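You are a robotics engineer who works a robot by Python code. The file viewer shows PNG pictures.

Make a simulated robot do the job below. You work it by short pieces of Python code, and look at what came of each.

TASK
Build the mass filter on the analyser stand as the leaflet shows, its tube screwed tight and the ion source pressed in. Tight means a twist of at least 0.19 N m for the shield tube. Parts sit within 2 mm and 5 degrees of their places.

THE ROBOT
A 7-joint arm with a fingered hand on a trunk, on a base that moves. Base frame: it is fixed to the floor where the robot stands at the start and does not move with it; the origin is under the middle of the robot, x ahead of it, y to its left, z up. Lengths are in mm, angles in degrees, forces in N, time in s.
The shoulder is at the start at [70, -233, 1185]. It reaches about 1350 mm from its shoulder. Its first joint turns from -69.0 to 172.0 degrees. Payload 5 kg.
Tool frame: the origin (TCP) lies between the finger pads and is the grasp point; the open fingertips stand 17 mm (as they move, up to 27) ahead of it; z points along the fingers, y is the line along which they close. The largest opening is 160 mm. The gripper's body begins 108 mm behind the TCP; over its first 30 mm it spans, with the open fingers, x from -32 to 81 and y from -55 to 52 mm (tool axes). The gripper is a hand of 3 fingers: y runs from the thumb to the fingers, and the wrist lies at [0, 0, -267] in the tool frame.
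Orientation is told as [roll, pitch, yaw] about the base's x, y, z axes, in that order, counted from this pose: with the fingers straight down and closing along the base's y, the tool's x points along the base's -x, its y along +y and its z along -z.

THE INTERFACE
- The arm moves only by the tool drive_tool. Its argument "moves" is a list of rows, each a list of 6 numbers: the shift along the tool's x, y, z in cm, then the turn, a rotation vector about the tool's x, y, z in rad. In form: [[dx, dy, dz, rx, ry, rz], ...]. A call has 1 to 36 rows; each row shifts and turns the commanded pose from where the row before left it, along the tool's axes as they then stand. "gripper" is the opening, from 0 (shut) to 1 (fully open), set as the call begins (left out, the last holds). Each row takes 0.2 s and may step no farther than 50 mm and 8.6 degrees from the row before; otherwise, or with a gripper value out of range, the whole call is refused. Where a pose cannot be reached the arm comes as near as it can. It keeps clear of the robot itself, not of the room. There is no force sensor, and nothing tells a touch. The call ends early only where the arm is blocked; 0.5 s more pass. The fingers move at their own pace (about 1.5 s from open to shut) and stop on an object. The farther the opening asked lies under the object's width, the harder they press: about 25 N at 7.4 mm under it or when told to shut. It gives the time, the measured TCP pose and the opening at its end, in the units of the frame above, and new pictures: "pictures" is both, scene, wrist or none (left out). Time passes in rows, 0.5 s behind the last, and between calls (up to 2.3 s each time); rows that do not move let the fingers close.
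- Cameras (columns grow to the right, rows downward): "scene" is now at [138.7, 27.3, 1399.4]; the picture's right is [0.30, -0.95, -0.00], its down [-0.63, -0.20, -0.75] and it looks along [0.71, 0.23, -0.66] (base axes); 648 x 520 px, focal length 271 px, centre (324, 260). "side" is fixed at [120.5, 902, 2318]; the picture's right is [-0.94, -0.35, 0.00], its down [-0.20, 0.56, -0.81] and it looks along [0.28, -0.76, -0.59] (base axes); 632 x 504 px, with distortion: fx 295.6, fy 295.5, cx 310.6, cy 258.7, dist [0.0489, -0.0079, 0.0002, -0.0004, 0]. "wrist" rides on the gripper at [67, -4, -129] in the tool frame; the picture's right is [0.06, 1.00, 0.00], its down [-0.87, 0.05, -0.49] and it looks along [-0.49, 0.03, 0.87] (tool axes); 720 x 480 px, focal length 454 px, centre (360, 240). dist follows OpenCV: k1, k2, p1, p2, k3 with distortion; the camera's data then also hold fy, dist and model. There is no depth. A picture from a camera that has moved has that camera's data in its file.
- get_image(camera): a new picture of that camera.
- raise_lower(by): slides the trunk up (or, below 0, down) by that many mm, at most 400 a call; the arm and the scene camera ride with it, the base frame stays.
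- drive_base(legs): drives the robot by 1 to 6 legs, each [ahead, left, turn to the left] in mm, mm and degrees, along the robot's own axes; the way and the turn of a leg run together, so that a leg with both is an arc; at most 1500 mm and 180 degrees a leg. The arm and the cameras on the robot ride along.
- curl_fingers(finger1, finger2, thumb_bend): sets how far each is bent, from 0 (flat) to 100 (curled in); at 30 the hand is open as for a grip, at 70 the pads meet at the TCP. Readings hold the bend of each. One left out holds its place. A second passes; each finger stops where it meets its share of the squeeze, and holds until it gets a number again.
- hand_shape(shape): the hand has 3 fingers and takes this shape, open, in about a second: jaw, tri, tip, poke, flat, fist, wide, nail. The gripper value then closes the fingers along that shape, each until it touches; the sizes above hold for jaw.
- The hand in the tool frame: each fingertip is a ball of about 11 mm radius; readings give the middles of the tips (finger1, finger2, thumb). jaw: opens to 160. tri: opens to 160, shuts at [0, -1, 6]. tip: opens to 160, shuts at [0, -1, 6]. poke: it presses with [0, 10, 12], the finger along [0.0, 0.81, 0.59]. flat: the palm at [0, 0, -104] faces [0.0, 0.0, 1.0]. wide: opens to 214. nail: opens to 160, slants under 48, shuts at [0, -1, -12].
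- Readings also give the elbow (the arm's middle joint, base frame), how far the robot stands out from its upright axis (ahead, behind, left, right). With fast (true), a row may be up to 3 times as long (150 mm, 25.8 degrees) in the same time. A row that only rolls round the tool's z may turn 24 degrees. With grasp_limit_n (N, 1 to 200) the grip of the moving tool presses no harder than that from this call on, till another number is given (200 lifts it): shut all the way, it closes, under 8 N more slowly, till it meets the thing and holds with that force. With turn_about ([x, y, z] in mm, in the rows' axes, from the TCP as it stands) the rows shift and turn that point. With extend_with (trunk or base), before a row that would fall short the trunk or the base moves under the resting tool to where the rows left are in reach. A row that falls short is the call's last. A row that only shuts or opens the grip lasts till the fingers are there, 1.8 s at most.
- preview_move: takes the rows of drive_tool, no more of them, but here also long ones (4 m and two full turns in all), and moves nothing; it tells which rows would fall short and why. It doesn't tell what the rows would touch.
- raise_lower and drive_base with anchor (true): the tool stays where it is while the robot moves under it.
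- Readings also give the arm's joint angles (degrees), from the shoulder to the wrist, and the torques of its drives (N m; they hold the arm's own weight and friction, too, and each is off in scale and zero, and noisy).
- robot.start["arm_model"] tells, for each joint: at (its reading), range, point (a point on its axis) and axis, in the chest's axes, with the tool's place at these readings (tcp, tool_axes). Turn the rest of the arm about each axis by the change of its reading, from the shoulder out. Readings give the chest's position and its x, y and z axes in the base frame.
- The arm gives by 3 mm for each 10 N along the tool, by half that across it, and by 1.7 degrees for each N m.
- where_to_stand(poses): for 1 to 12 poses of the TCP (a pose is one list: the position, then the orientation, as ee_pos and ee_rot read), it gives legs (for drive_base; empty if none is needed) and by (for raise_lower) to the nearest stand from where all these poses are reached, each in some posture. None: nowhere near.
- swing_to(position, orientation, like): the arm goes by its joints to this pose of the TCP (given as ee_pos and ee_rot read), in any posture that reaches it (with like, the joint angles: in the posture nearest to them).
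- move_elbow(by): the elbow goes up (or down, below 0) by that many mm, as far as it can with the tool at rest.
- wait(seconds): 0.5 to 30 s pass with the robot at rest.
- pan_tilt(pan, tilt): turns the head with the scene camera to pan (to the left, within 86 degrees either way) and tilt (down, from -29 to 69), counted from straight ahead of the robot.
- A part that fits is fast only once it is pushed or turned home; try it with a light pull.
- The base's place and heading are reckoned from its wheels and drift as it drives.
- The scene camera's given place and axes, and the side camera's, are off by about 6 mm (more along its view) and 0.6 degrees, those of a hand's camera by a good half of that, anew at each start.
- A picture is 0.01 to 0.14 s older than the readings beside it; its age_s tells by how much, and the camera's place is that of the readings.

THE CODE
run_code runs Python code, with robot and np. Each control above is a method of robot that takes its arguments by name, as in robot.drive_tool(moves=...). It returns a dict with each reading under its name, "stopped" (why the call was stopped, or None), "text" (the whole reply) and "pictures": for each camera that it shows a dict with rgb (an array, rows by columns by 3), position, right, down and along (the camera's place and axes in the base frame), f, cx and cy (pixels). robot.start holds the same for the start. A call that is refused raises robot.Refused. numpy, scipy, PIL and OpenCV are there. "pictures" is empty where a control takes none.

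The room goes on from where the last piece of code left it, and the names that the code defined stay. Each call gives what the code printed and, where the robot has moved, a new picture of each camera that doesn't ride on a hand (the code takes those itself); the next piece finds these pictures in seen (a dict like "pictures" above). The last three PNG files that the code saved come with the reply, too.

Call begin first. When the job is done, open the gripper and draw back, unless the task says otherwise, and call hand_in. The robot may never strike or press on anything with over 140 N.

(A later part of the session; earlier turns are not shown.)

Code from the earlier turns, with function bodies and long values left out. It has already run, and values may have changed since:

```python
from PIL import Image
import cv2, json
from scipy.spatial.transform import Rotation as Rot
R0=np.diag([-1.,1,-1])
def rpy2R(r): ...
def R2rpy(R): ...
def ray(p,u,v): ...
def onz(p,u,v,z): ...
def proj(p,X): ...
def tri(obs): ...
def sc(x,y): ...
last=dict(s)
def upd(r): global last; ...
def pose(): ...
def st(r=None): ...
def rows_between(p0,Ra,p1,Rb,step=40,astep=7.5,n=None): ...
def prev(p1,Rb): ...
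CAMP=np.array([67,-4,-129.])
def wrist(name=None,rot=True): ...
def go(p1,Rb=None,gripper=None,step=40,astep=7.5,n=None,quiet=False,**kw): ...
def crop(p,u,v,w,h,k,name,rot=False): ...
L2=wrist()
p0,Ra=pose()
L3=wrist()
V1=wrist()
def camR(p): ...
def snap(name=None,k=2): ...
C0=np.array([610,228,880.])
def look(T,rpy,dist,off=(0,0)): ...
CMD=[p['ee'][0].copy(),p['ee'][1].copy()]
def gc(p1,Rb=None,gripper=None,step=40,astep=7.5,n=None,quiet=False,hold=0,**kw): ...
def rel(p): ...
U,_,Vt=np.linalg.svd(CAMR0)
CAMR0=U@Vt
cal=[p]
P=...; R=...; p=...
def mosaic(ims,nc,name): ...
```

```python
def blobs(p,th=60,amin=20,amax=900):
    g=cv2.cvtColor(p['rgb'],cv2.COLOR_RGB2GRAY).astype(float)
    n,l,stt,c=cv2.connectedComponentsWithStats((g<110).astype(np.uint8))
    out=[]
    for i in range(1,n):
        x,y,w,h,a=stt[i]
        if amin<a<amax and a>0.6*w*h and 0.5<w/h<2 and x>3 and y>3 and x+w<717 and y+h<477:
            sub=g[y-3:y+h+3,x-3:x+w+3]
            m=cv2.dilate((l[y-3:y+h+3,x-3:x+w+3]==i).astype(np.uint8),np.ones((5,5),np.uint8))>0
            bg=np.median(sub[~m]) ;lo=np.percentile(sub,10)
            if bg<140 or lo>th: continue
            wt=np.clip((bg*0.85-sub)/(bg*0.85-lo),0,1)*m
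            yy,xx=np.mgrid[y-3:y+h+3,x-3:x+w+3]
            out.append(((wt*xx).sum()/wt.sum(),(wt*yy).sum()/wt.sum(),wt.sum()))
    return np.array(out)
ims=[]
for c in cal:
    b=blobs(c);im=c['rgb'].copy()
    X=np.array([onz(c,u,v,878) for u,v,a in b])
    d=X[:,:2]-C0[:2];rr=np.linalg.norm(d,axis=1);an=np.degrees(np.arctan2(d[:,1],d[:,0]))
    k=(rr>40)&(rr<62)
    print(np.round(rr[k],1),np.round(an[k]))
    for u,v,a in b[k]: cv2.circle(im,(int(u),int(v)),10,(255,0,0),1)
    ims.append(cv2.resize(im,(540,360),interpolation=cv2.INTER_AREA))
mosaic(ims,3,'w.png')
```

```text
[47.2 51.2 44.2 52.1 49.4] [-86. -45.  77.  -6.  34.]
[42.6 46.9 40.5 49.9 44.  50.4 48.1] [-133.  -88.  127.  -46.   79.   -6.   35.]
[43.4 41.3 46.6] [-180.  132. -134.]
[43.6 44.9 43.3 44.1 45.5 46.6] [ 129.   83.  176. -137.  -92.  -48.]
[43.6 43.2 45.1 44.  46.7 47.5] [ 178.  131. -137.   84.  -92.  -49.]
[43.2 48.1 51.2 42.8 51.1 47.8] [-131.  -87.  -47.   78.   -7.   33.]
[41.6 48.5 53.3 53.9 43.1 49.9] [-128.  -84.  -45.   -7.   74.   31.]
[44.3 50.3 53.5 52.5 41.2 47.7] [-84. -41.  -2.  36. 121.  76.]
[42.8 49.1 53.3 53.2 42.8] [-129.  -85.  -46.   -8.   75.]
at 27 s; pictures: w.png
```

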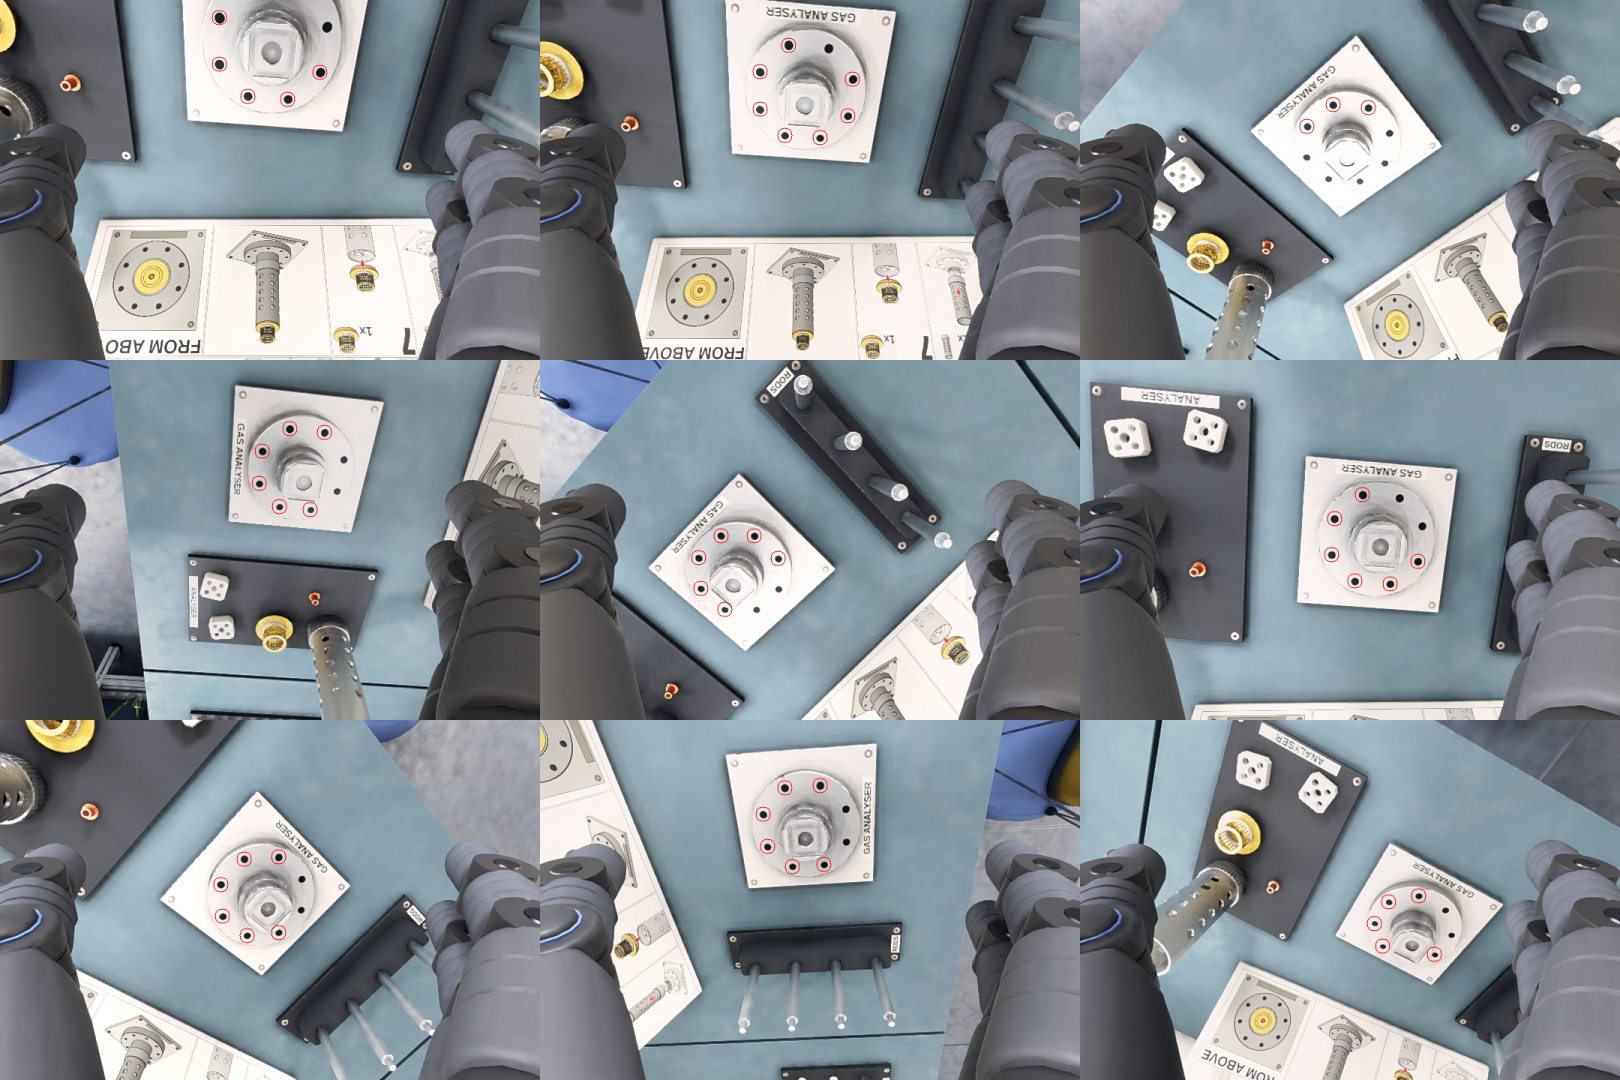

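```python
from scipy.optimize import least_squares
def holes(p,C=None,z=880):
    b=blobs(p)
    if len(b)==0: return []
    X=np.array([onz(p,u,v,z) for u,v,a in b])
    d=X[:,:2]-np.array([614,226]);rr=np.linalg.norm(d,axis=1);an=np.degrees(np.arctan2(d[:,1],d[:,0]))
    k=(rr>33)&(rr<58)
    return [(int(np.round((a+4)/45))%8,u,v) for a,(u,v,_) in zip(an[k],b[k])]
def corr(p,dl):
    Rc=camR(p);U,_,Vt=np.linalg.svd(Rc);Rc=U@Vt
    q=dict(p);q['position']=p['position']+Rc@dl[:3]
    R2=Rc@Rot.from_rotvec(np.radians(dl[3:6])).as_matrix()
    q['right'],q['down'],q['along']=R2.T
    if len(dl)>6:q['f']=p['f']*(1+dl[6]/100)
    return q
def ring(g,i):
    a=np.radians(g[4]+45*np.asarray(i));return np.stack([g[0]+g[3]*np.cos(a),g[1]+g[3]*np.sin(a),g[2]+0*a],-1)
for c in cal:c['h']=np.array(holes(c))
def res(x,pr=False):
    o=[]
    for c in cal:
        q=corr(c,x[5:]);e=proj(q,ring(x,c['h'][:,0]))-c['h'][:,1:]
        if pr:print(len(e),e.mean(0),e.std(0))
        o+=list(e.ravel())
    return np.r_[o,x[5:8]/4*.5,x[8:11]/.4*.5]
f=least_squares(res,np.r_[614,226,880,45,-4,np.zeros(6)]);print(f.x,np.sqrt(np.mean(f.fun**2)));res(f.x,True)
print(np.sqrt(np.diag(np.linalg.inv(f.jac.T@f.jac)))*.5)
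```

```text
[614.96 228.68 875.    45.95  -3.67   1.83   0.27  -2.55   0.     0.34  -0.45] 0.6020706295586086
6 [ 0.83 -0.5 ] [0.1  0.05]
8 [-0.98  0.37] [0.04 0.05]
3 [2.14 0.08] [0.06 0.03]
6 [-0.81 -0.19] [0.14 0.18]
6 [ 0.25 -0.1 ] [0.06 0.04]
8 [-0.76  0.26] [0.13 0.09]
8 [0.71 0.33] [0.05 0.05]
8 [ 0.12 -0.37] [0.07 0.07]
7 [-0.11  0.02] [0.06 0.11]
[0.08 0.07 0.47 0.07 0.07 0.55 0.76 0.31 0.13 0.08 0.05]
at 27 s; pictures: none, as the robot has not moved
```

```python
G=f.x[:5].copy();DL=f.x[5:].copy()
gc([400,110,1120],rpy2R([0,0,19]))
ims=[];sims=[]
for shp,g in [('tip',0.06),('nail',0.06),('tri',0.06),('jaw',0.06)]:
    r=upd(robot.hand_shape(shape=shp))
    r=upd(robot.drive_tool(moves=[[0]*6],gripper=g,pictures='both'))
    print(shp,r['width'],r['bend'],r['fingertips'])
    ims.append(r['pictures']['wrist']['rgb'])
    q=r['pictures']['scene'];u,v=proj(q,np.array(r['ee_pos'])+[0,0,40])
    sims.append(cv2.resize(q['rgb'][int(v)-70:int(v)+50,int(u)-60:int(u)+60],(600,600),interpolation=cv2.INTER_CUBIC))
mosaic(ims,2,'w.png');mosaic(sims,2,'a.png')
```

```text
t 27.8 pos [403.0, 109.0, 1123.7] rot [-0.1, -0.6, 19.5] w 160.1 stop None 
  q [146.2, 11.5, -101.4, 130.4, -50.5, 40.3, 108.4] tq [26.72, 3.59, 12.94, -10.85, 0.09, 0.01, 0.24] bend [30.0, 30.0, 30.0]
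tip 9.8 [67.0, 67.0, 67.0] [[15.2, 15.7, 6.7], [-15.7, 15.9, 6.9], [-0.1, -16.9, 5.0]]
nail 9.9 [73.0, 73.0, 58.0] [[15.1, 13.8, -12.4], [-14.8, 13.8, -12.9], [0.2, -16.6, -13.9]]
tri 10.5 [69.0, 69.0, 67.0] [[14.6, 12.4, 4.9], [-14.9, 13.4, 4.3], [0.6, -14.8, 4.2]]
jaw 8.0 [68.0, 68.0, 68.0] [[15.7, 15.1, 7.6], [-15.1, 15.5, 7.1], [0.1, -16.7, 5.8]]
at 44 s; pictures: scene, side, w.png, a.png
```

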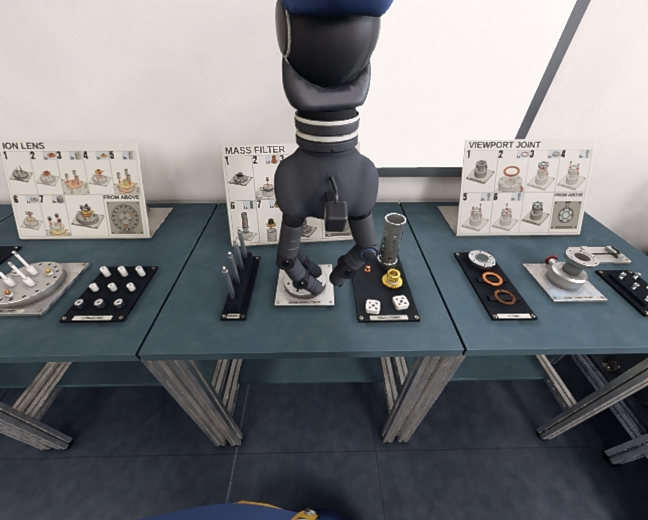

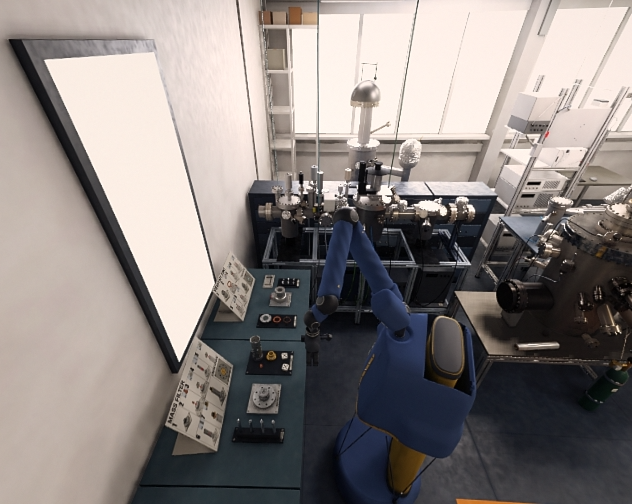

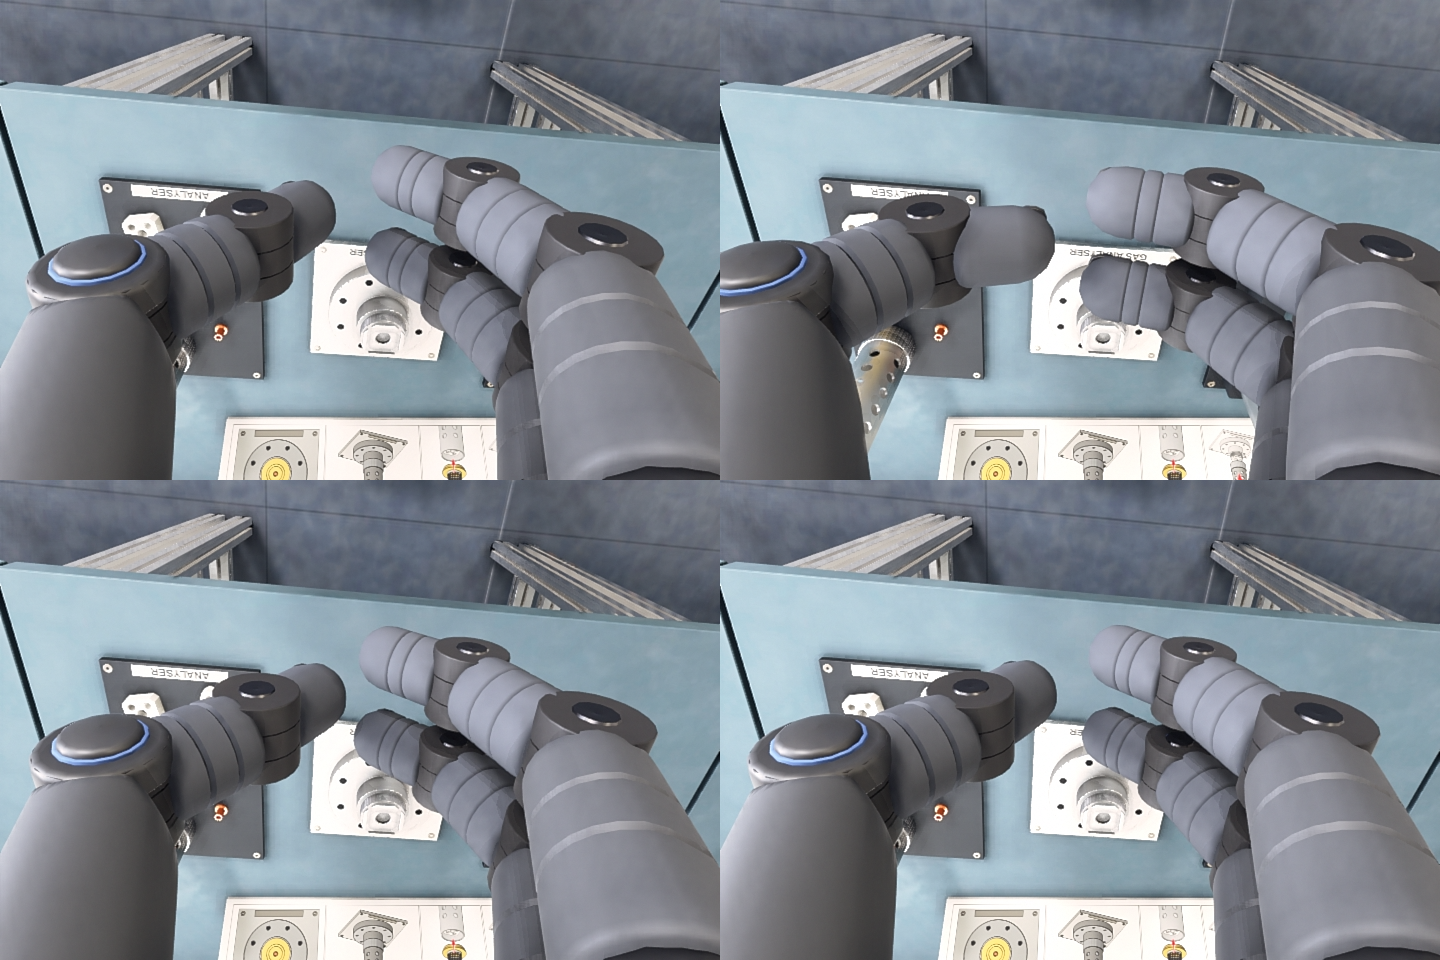

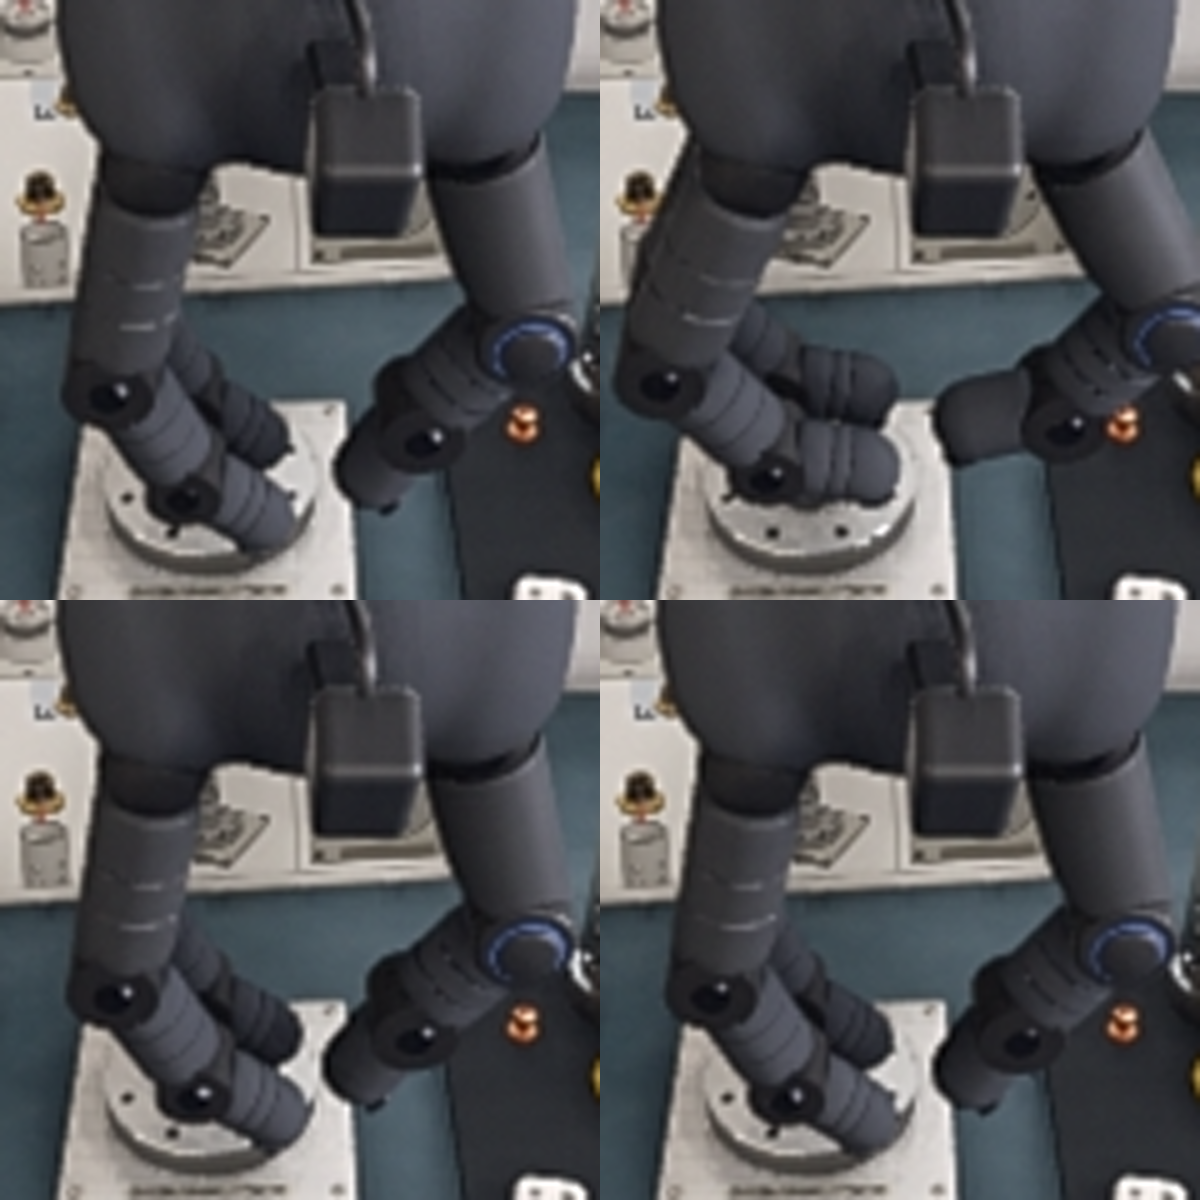

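```python
TH=G[4]+22.5
RB=Rot.from_euler('z',TH,degrees=True).as_matrix()
OB=np.array([G[0],G[1],0.])
def B(u,v,z): return OB+RB@np.array([u,v,z],float)
def toB(X): return (np.asarray(X)-OB)@RB
def RBy(yaw=0,pitch=0,roll=0): return RB@Rot.from_euler('xyz',[roll,pitch,yaw],degrees=True).as_matrix()@R0
for n,X in [('tube',[754.5,24.25,855]),('src',[693.1,2.37,855]),('sp1',[586.96,38.16,855]),('sp2',[621.58,-28.87,855]),('cup',[716.06,75.46,855]),('rod0',[484.61,364.69,993.47]),('rod1',[529.48,378.8,995.51]),('BL',[694.29,511.78,855]),('BR',[861.88,120.7,855]),('TR',[1003.3,185.93,1112.66])]: print(n,toB(X))
def shot(name=None,k=2):
    p=corr(snap(),DL);p['cmd']=(CMD[0].copy(),CMD[1].copy());p['rd']=dict(last);p['rd'].pop('pictures',None)
    if name: Image.fromarray(p['rgb']).resize((720*k,480*k),Image.LANCZOS).save(name)
    return p
gc(B(-130,-210,1000),RBy(0),gripper=1)
T1=shot('a.png')
gc(B(-95,-210,960),RBy(0,15),gripper=1)
T2=shot('b.png')
```

```text
tube [  66.1  -238.52  855.  ]
src [   0.92 -239.42  855.  ]
sp1 [ -87.99 -171.29  855.  ]
sp2 [ -76.85 -245.91  855.  ]
cup [  46.24 -177.65  855.  ]
rod0 [-79.49 170.8  993.47]
rod1 [-32.47 169.67 995.51]
BL [166.44 242.35 855.  ]
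BR [ 198.86 -181.89  855.  ]
TR [ 353.76 -165.78 1112.66]
t 45.8 pos [564.2, -8.1, 1002.0] rot [0.1, -0.2, 19.8] w 159.3 stop None 
  q [136.7, 18.6, -121.4, 126.7, -52.7, 26.9, 85.0] tq [37.23, -2.15, 13.42, -7.11, 0.03, -0.03, 0.14] bend [30.0, 30.0, 30.0]
t 46.7 pos [596.1, 1.9, 961.6] rot [0.3, 14.9, 19.9] w 159.2 stop None 
  q [130.5, 12.2, -125.9, 113.6, -55.0, 41.0, 75.9] tq [43.3, -0.98, 14.09, -6.92, -0.08, 0.61, 0.34] bend [30.0, 30.0, 30.0]
at 47 s; pictures: scene, side, a.png, b.png
```

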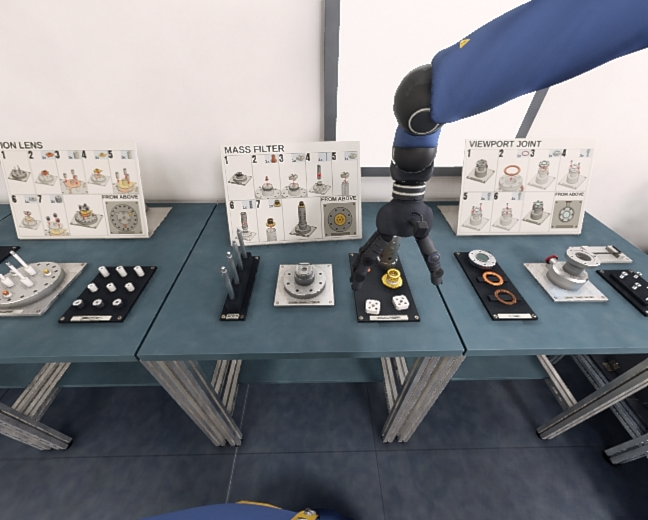

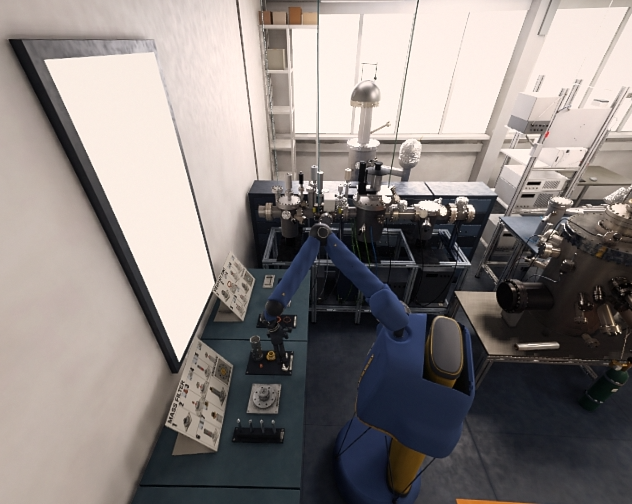

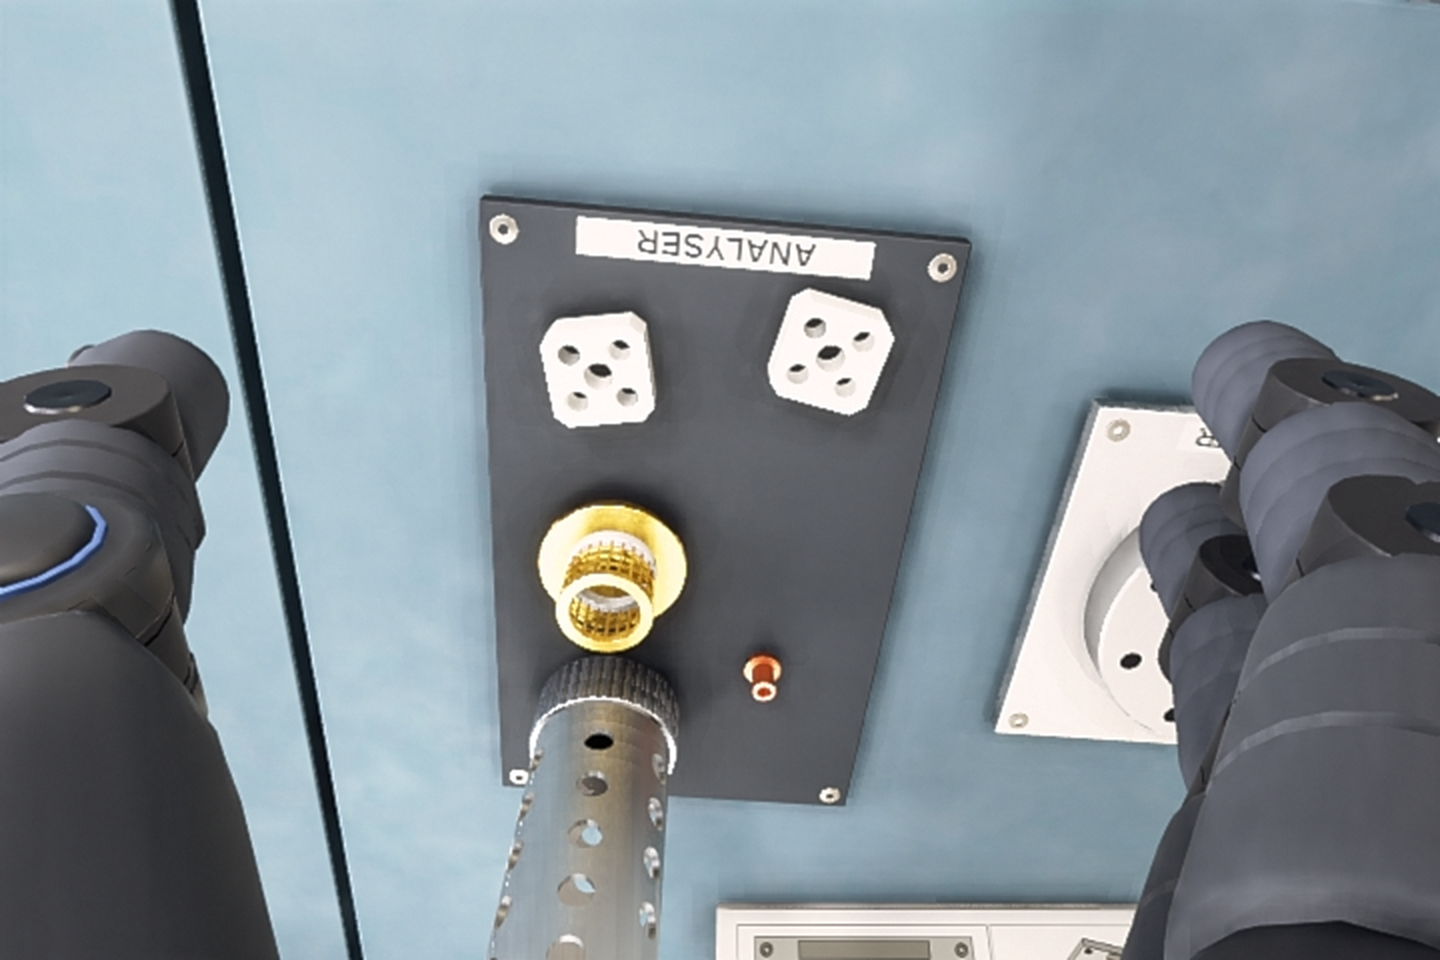

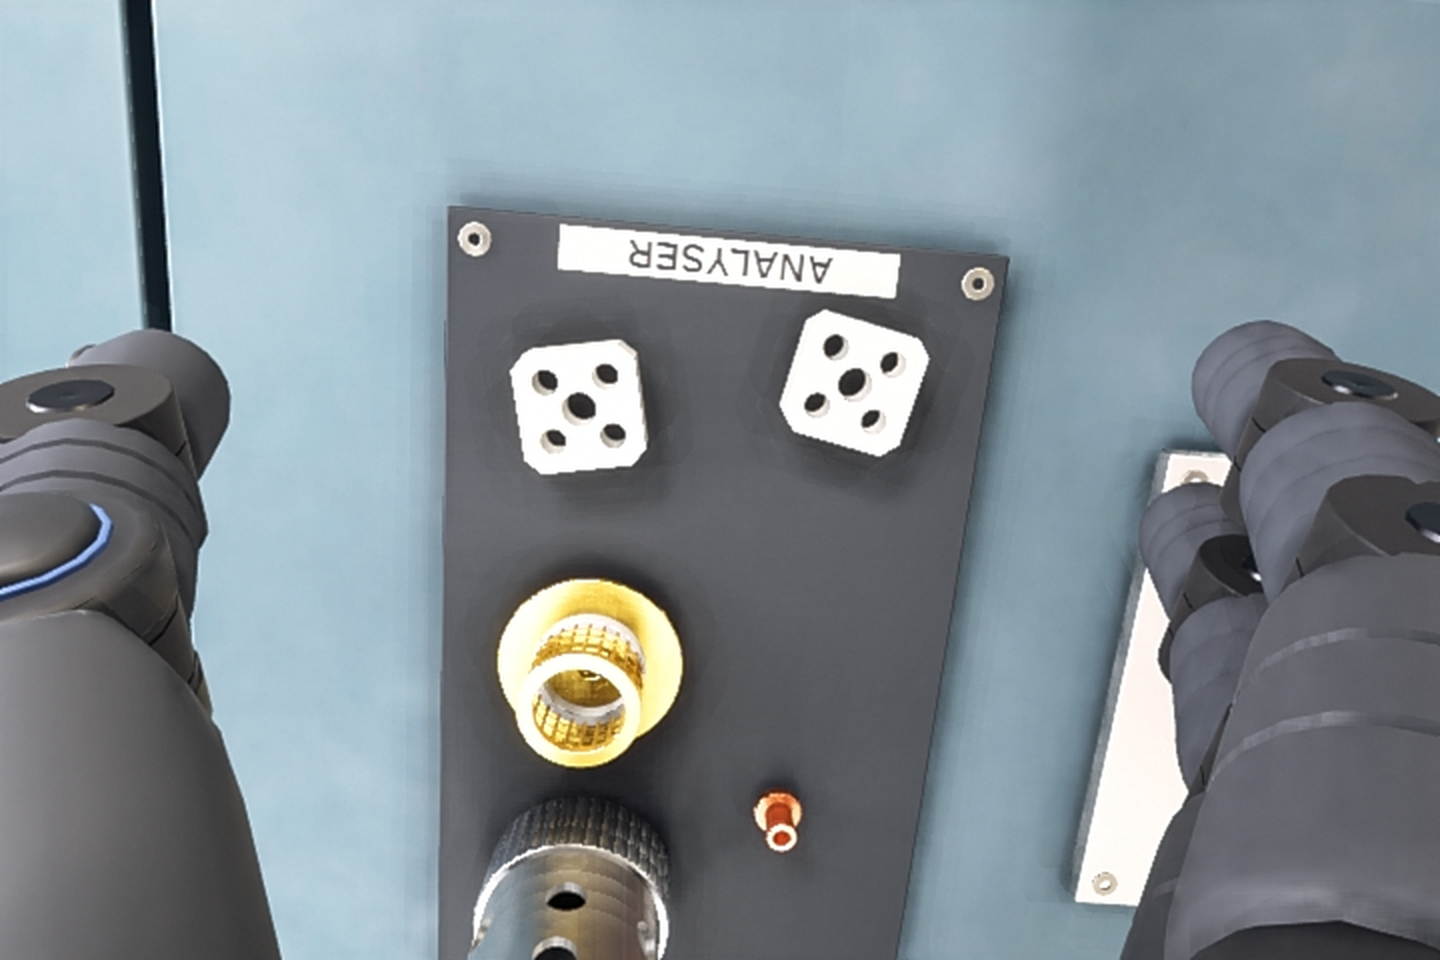

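```python
# resync the tracked command with the mean measured offset
gc(B(-110,-150,1050),RBy(-40,0),gripper=1,quiet=True)
gc(B(-20,-110,1045),RBy(-90,0),gripper=1)
T3=shot()
gc(B(0,-110,1000),RBy(-90,-20),gripper=1)
T4=shot('a.png')
```

```text
t 50.2 pos [632.6, 121.2, 1046.7] rot [0.3, 0.1, -70.3] w 159.2 stop None 
  q [130.0, 8.7, -111.2, 108.1, -63.5, 32.6, 170.2] tq [43.18, 3.88, 15.89, -9.38, 0.27, 0.06, 0.26] bend [30.0, 30.0, 30.0]
t 51.2 pos [652.1, 129.4, 1004.0] rot [0.2, -20.2, -70.6] w 159.2 stop None 
  q [131.9, -7.3, -118.2, 101.4, -72.4, 32.2, 168.3] tq [42.33, 12.57, 13.25, -9.19, -1.05, -0.14, 0.36] bend [30.0, 30.0, 30.0]
at 51 s; pictures: scene, side, a.png
```

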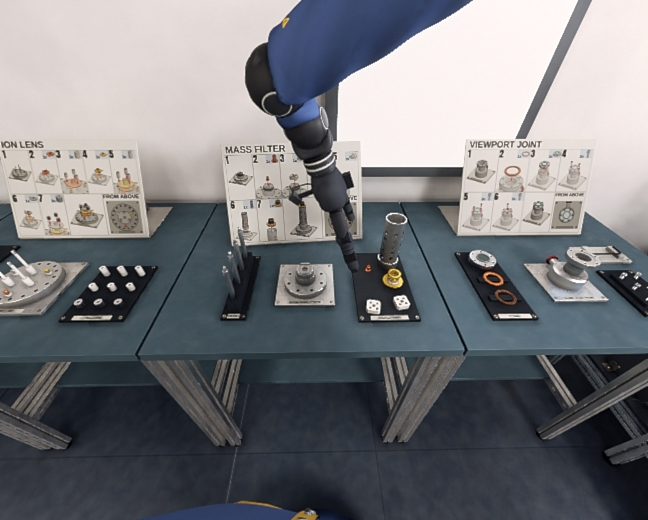

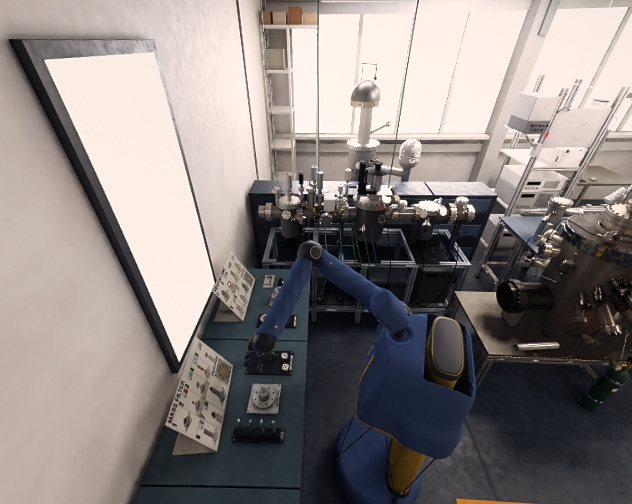

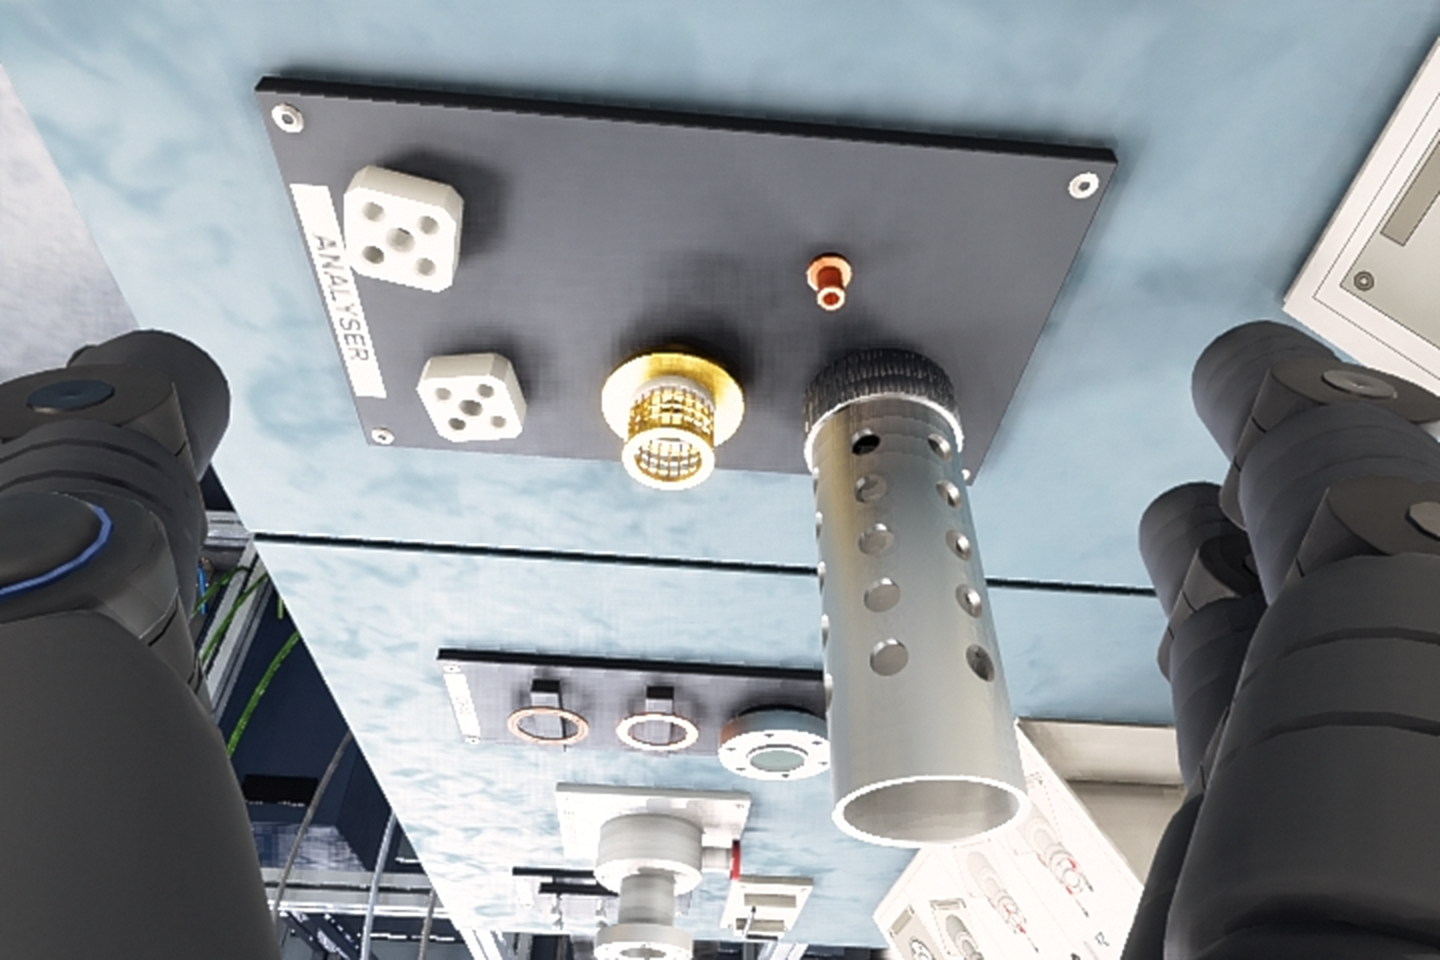

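```python
def t2(*o):
    X,e=tri([(p,u/2-.25,v/2-.25) for p,u,v in o]);return toB(X),e
print('cup top',t2((T1,764,691),(T2,782,837),(T4,831,297)))
print('sp1 top',t2((T1,830,358),(T2,852,384),(T4,401,239)))
print('sp2 top',t2((T1,598,375),(T2,579,408),(T4,470,406)))
print('src top',t2((T1,604,612),(T2,579,710),(T4,668,458)))
print('screw',t2((T1,942,267),(T2,977,283),(T4,288,118)))
print('screw',t2((T1,503,229),(T2,474,239),(T4,382,436)))
print('screw',t2((T1,829,795),(T4,1084,185)))
def rect(p,z,u,v,half,k=12,grid=5,circ=(),pts=(),gain=None):
    # top-down picture at height z: up is +u, left is +v
    n=int(2*half*k);ii,jj=np.mgrid[0:n,0:n]
    uu=u+half-(ii+.5)/k;vv=v+half-(jj+.5)/k
    X=np.stack([uu,vv,np.full_like(uu,z)],-1)@RB.T+OB
    q=proj(p,X).astype(np.float32)
    o=cv2.remap(p['rgb'],q[...,0],q[...,1],cv2.INTER_CUBIC)
    if gain: o=np.clip((o.astype(float)-gain[0])*255/(gain[1]-gain[0]),0,255).astype(np.uint8)
    o=np.ascontiguousarray(o)
    f=lambda a,b:(int(round(((v+half-b)*k-.5)*16)),int(round(((u+half-a)*k-.5)*16)))
    if grid:
        for a in np.arange(np.ceil((u-half)/grid)*grid,u+half,grid):
            for b in np.arange(np.ceil((v-half)/grid)*grid,v+half,grid):
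                cv2.circle(o,f(a,b),20,(0,160,255),-1,cv2.LINE_AA,4)
            cv2.putText(o,'%g'%a,(2,f(a,0)[1]//16+4),0,.4,(255,0,0),1)
        for b in np.arange(np.ceil((v-half)/grid)*grid,v+half,grid): cv2.putText(o,'%g'%b,(f(0,b)[0]//16-12,12),0,.4,(255,0,0),1)
    for a,b,r in circ: cv2.circle(o,f(a,b),int(r*k*16),(0,255,0),1,cv2.LINE_AA,4)
    for poly in pts: cv2.polylines(o,[np.array([f(a,b) for a,b in poly],np.int32)],True,(0,255,0),1,cv2.LINE_AA,4)
    return o
```

```text
cup top (array([  45.79, -176.04,  871.84]), [[0.1, 0.0], [-0.7, 1.0], [-0.7, -0.7]])
sp1 top (array([ -89.3 , -170.71,  867.25]), [[-0.3, -0.7], [0.1, 1.5], [-0.6, -0.1]])
sp2 top (array([ -77.13, -242.37,  867.53]), [[0.1, -0.5], [-0.4, 1.1], [-0.4, -0.1]])
src top (array([  -2.66, -235.83,  892.  ]), [[0.2, -0.1], [-0.7, 1.0], [-0.5, -0.5]])
screw (array([-118.04, -138.98,  857.49]), [[0.2, -0.5], [-0.5, 1.2], [-0.7, -0.1]])
screw (array([-117.82, -272.89,  858.12]), [[0.0, -0.4], [-0.3, 1.1], [-0.4, -0.1]])
screw (array([ 117.61, -139.  ,  856.46]), [[-0.3, 0.4], [-0.4, -0.6]])
at 51 s; pictures: none, as the robot has not moved
```

```python
ims=[rect(T2,871.8,46,-176,20),rect(T4,871.8,46,-176,20),rect(T4,858.5,46,-176,20),
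rect(T2,867.3,-89,-171,25,9.6),rect(T2,867.3,-77,-242,25,9.6),rect(T2,892,-3,-236,25,9.6)]
mosaic(ims,3,'a.png')
ims=[rect(T4,864,-3,-236,40,6,10),rect(T4,1000,62,-236,40,6,10),rect(T4,875,62,-236,40,6,10),rect(T1,875,62,-236,40,6,10),rect(T3,1000,62,-236,40,6,10),rect(T1,864,-3,-236,40,6,10)]
mosaic(ims,3,'b.png')
```

```text
at 51 s; pictures: a.png, b.png
```

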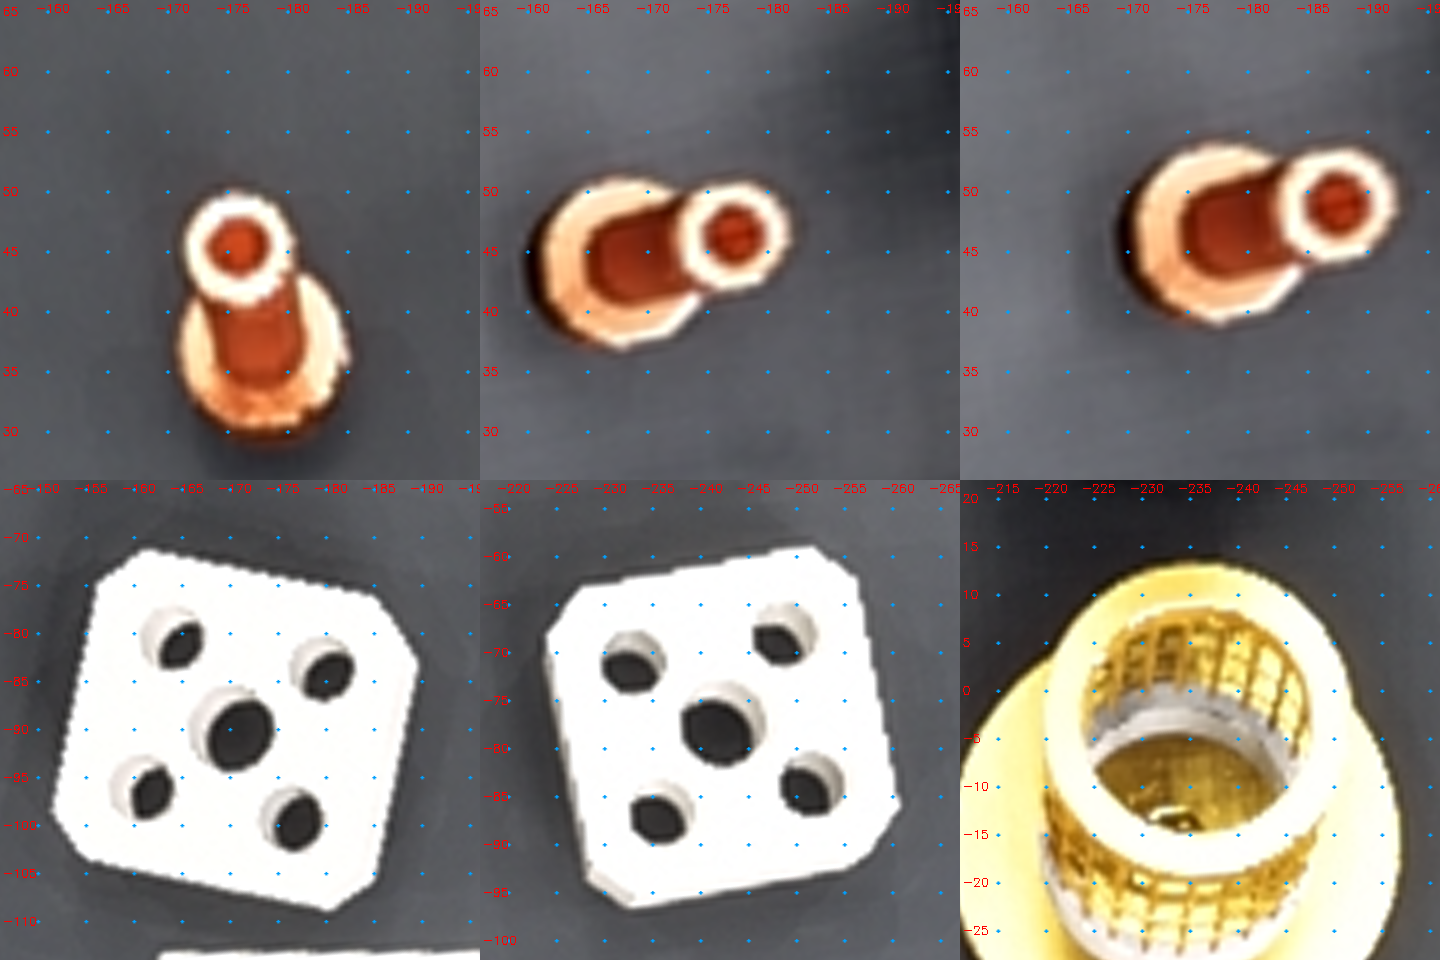

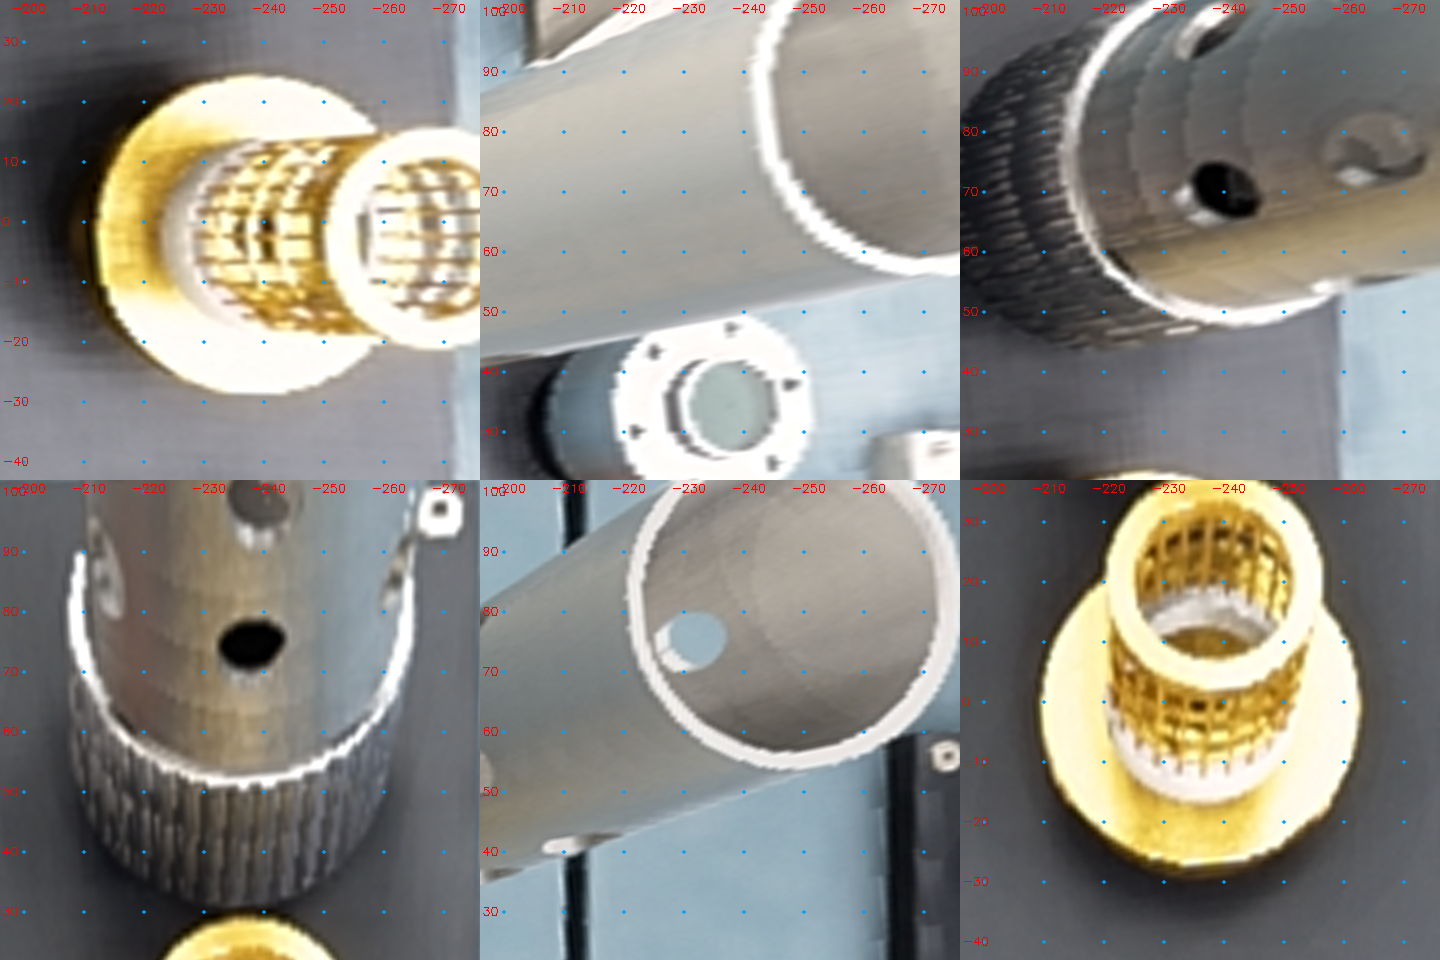

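```python
def refine(p,pr=True,sp=0.7,sr=0.15):
    # refine the camera pose with the flange holes
    b=blobs(p,amax=2500)
    if len(b)==0: print('no holes');return p
    Pp=proj(p,ring(G,np.arange(8)));h=[]
    sc_=p['f']/np.linalg.norm(p['position']-G[:3]);A=np.pi*(4.1*sc_)**2
    for i in range(8):
        d=np.linalg.norm(b[:,:2]-Pp[i],axis=1);j=d.argmin()
        if d[j]<6*sc_: h.append((i,b[j,0],b[j,1],b[j,2]))
    if len(h)<1: print('no holes');return p
    h=np.array(h)
    def rs(x): return np.r_[(proj(corr(p,x),ring(G,h[:,0]))-h[:,1:3]).ravel()/.15,x[:3]/sp,x[3:]/sr]
    f=least_squares(rs,np.zeros(6),loss='soft_l1')
    q=corr(p,f.x)
    if pr: print('holes',len(h),'corr',f.x,'res',np.abs(f.fun[:-6]).max()*.15, 'shift at stand',toB(onz(q,*proj(p,B(0,0,912)),912))[:2])
    q['nh']=len(h)
    return q
gc(B(-10,-20,1030),RBy(-90,0),quiet=True)
gc(B(0,15,960),RBy(-90,0))
U1=refine(shot())
gc(B(-10,0,1030),RBy(-60,0),quiet=True)
gc(B(-15,0,1030),RBy(0,0),quiet=True)
gc(B(-20,0,955),RBy(0,-15))
U2=refine(shot('b.png'))
gc(B(-5,0,950),RBy(0,20))
U3=refine(shot())
mosaic([rect(q,912,0,0,30,9) for q in (U1,U2,U3)],3,'a.png')
```

```text
t 53.6 pos [611.3, 247.7, 964.7] rot [0.0, -0.1, -70.5] w 159.2 stop None 
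  q [114.7, -2.2, -100.7, 99.5, -74.5, 22.1, 172.9] tq [45.85, 4.46, 18.35, -6.58, 0.12, -0.2, 0.2] bend [30.0, 30.0, 30.0]
holes 7 corr [-1.31 -0.18  0.45 -0.08 -0.02 -0.09] res 0.1270268137734547 shift at stand [-1.36 -0.26]
t 59.2 pos [597.5, 224.7, 958.1] rot [0.1, -15.0, 19.5] w 159.2 stop None 
  q [126.8, -1.5, -111.0, 114.7, -56.8, 9.5, 97.0] tq [41.51, 7.64, 15.04, -8.17, 0.01, -0.11, 0.15] bend [30.0, 30.0, 30.0]
holes 4 corr [ 0.87 -0.34 -0.21  0.01  0.13  0.04] res 0.0679666056216206 shift at stand [-0.6   1.27]
t 60.9 pos [611.0, 229.5, 952.8] rot [-0.2, 19.7, 19.8] w 159.2 stop None 
  q [121.6, -8.8, -117.4, 88.8, -63.9, 50.8, 75.3] tq [46.36, 8.95, 14.48, -9.51, -0.16, 0.49, 0.23] bend [30.0, 30.0, 30.0]
holes 8 corr [ 0.4  -0.16 -0.39  0.01  0.06 -0.03] res 0.05487754265146805 shift at stand [-0.27  0.57]
at 61 s; pictures: scene, side, b.png, a.png
```

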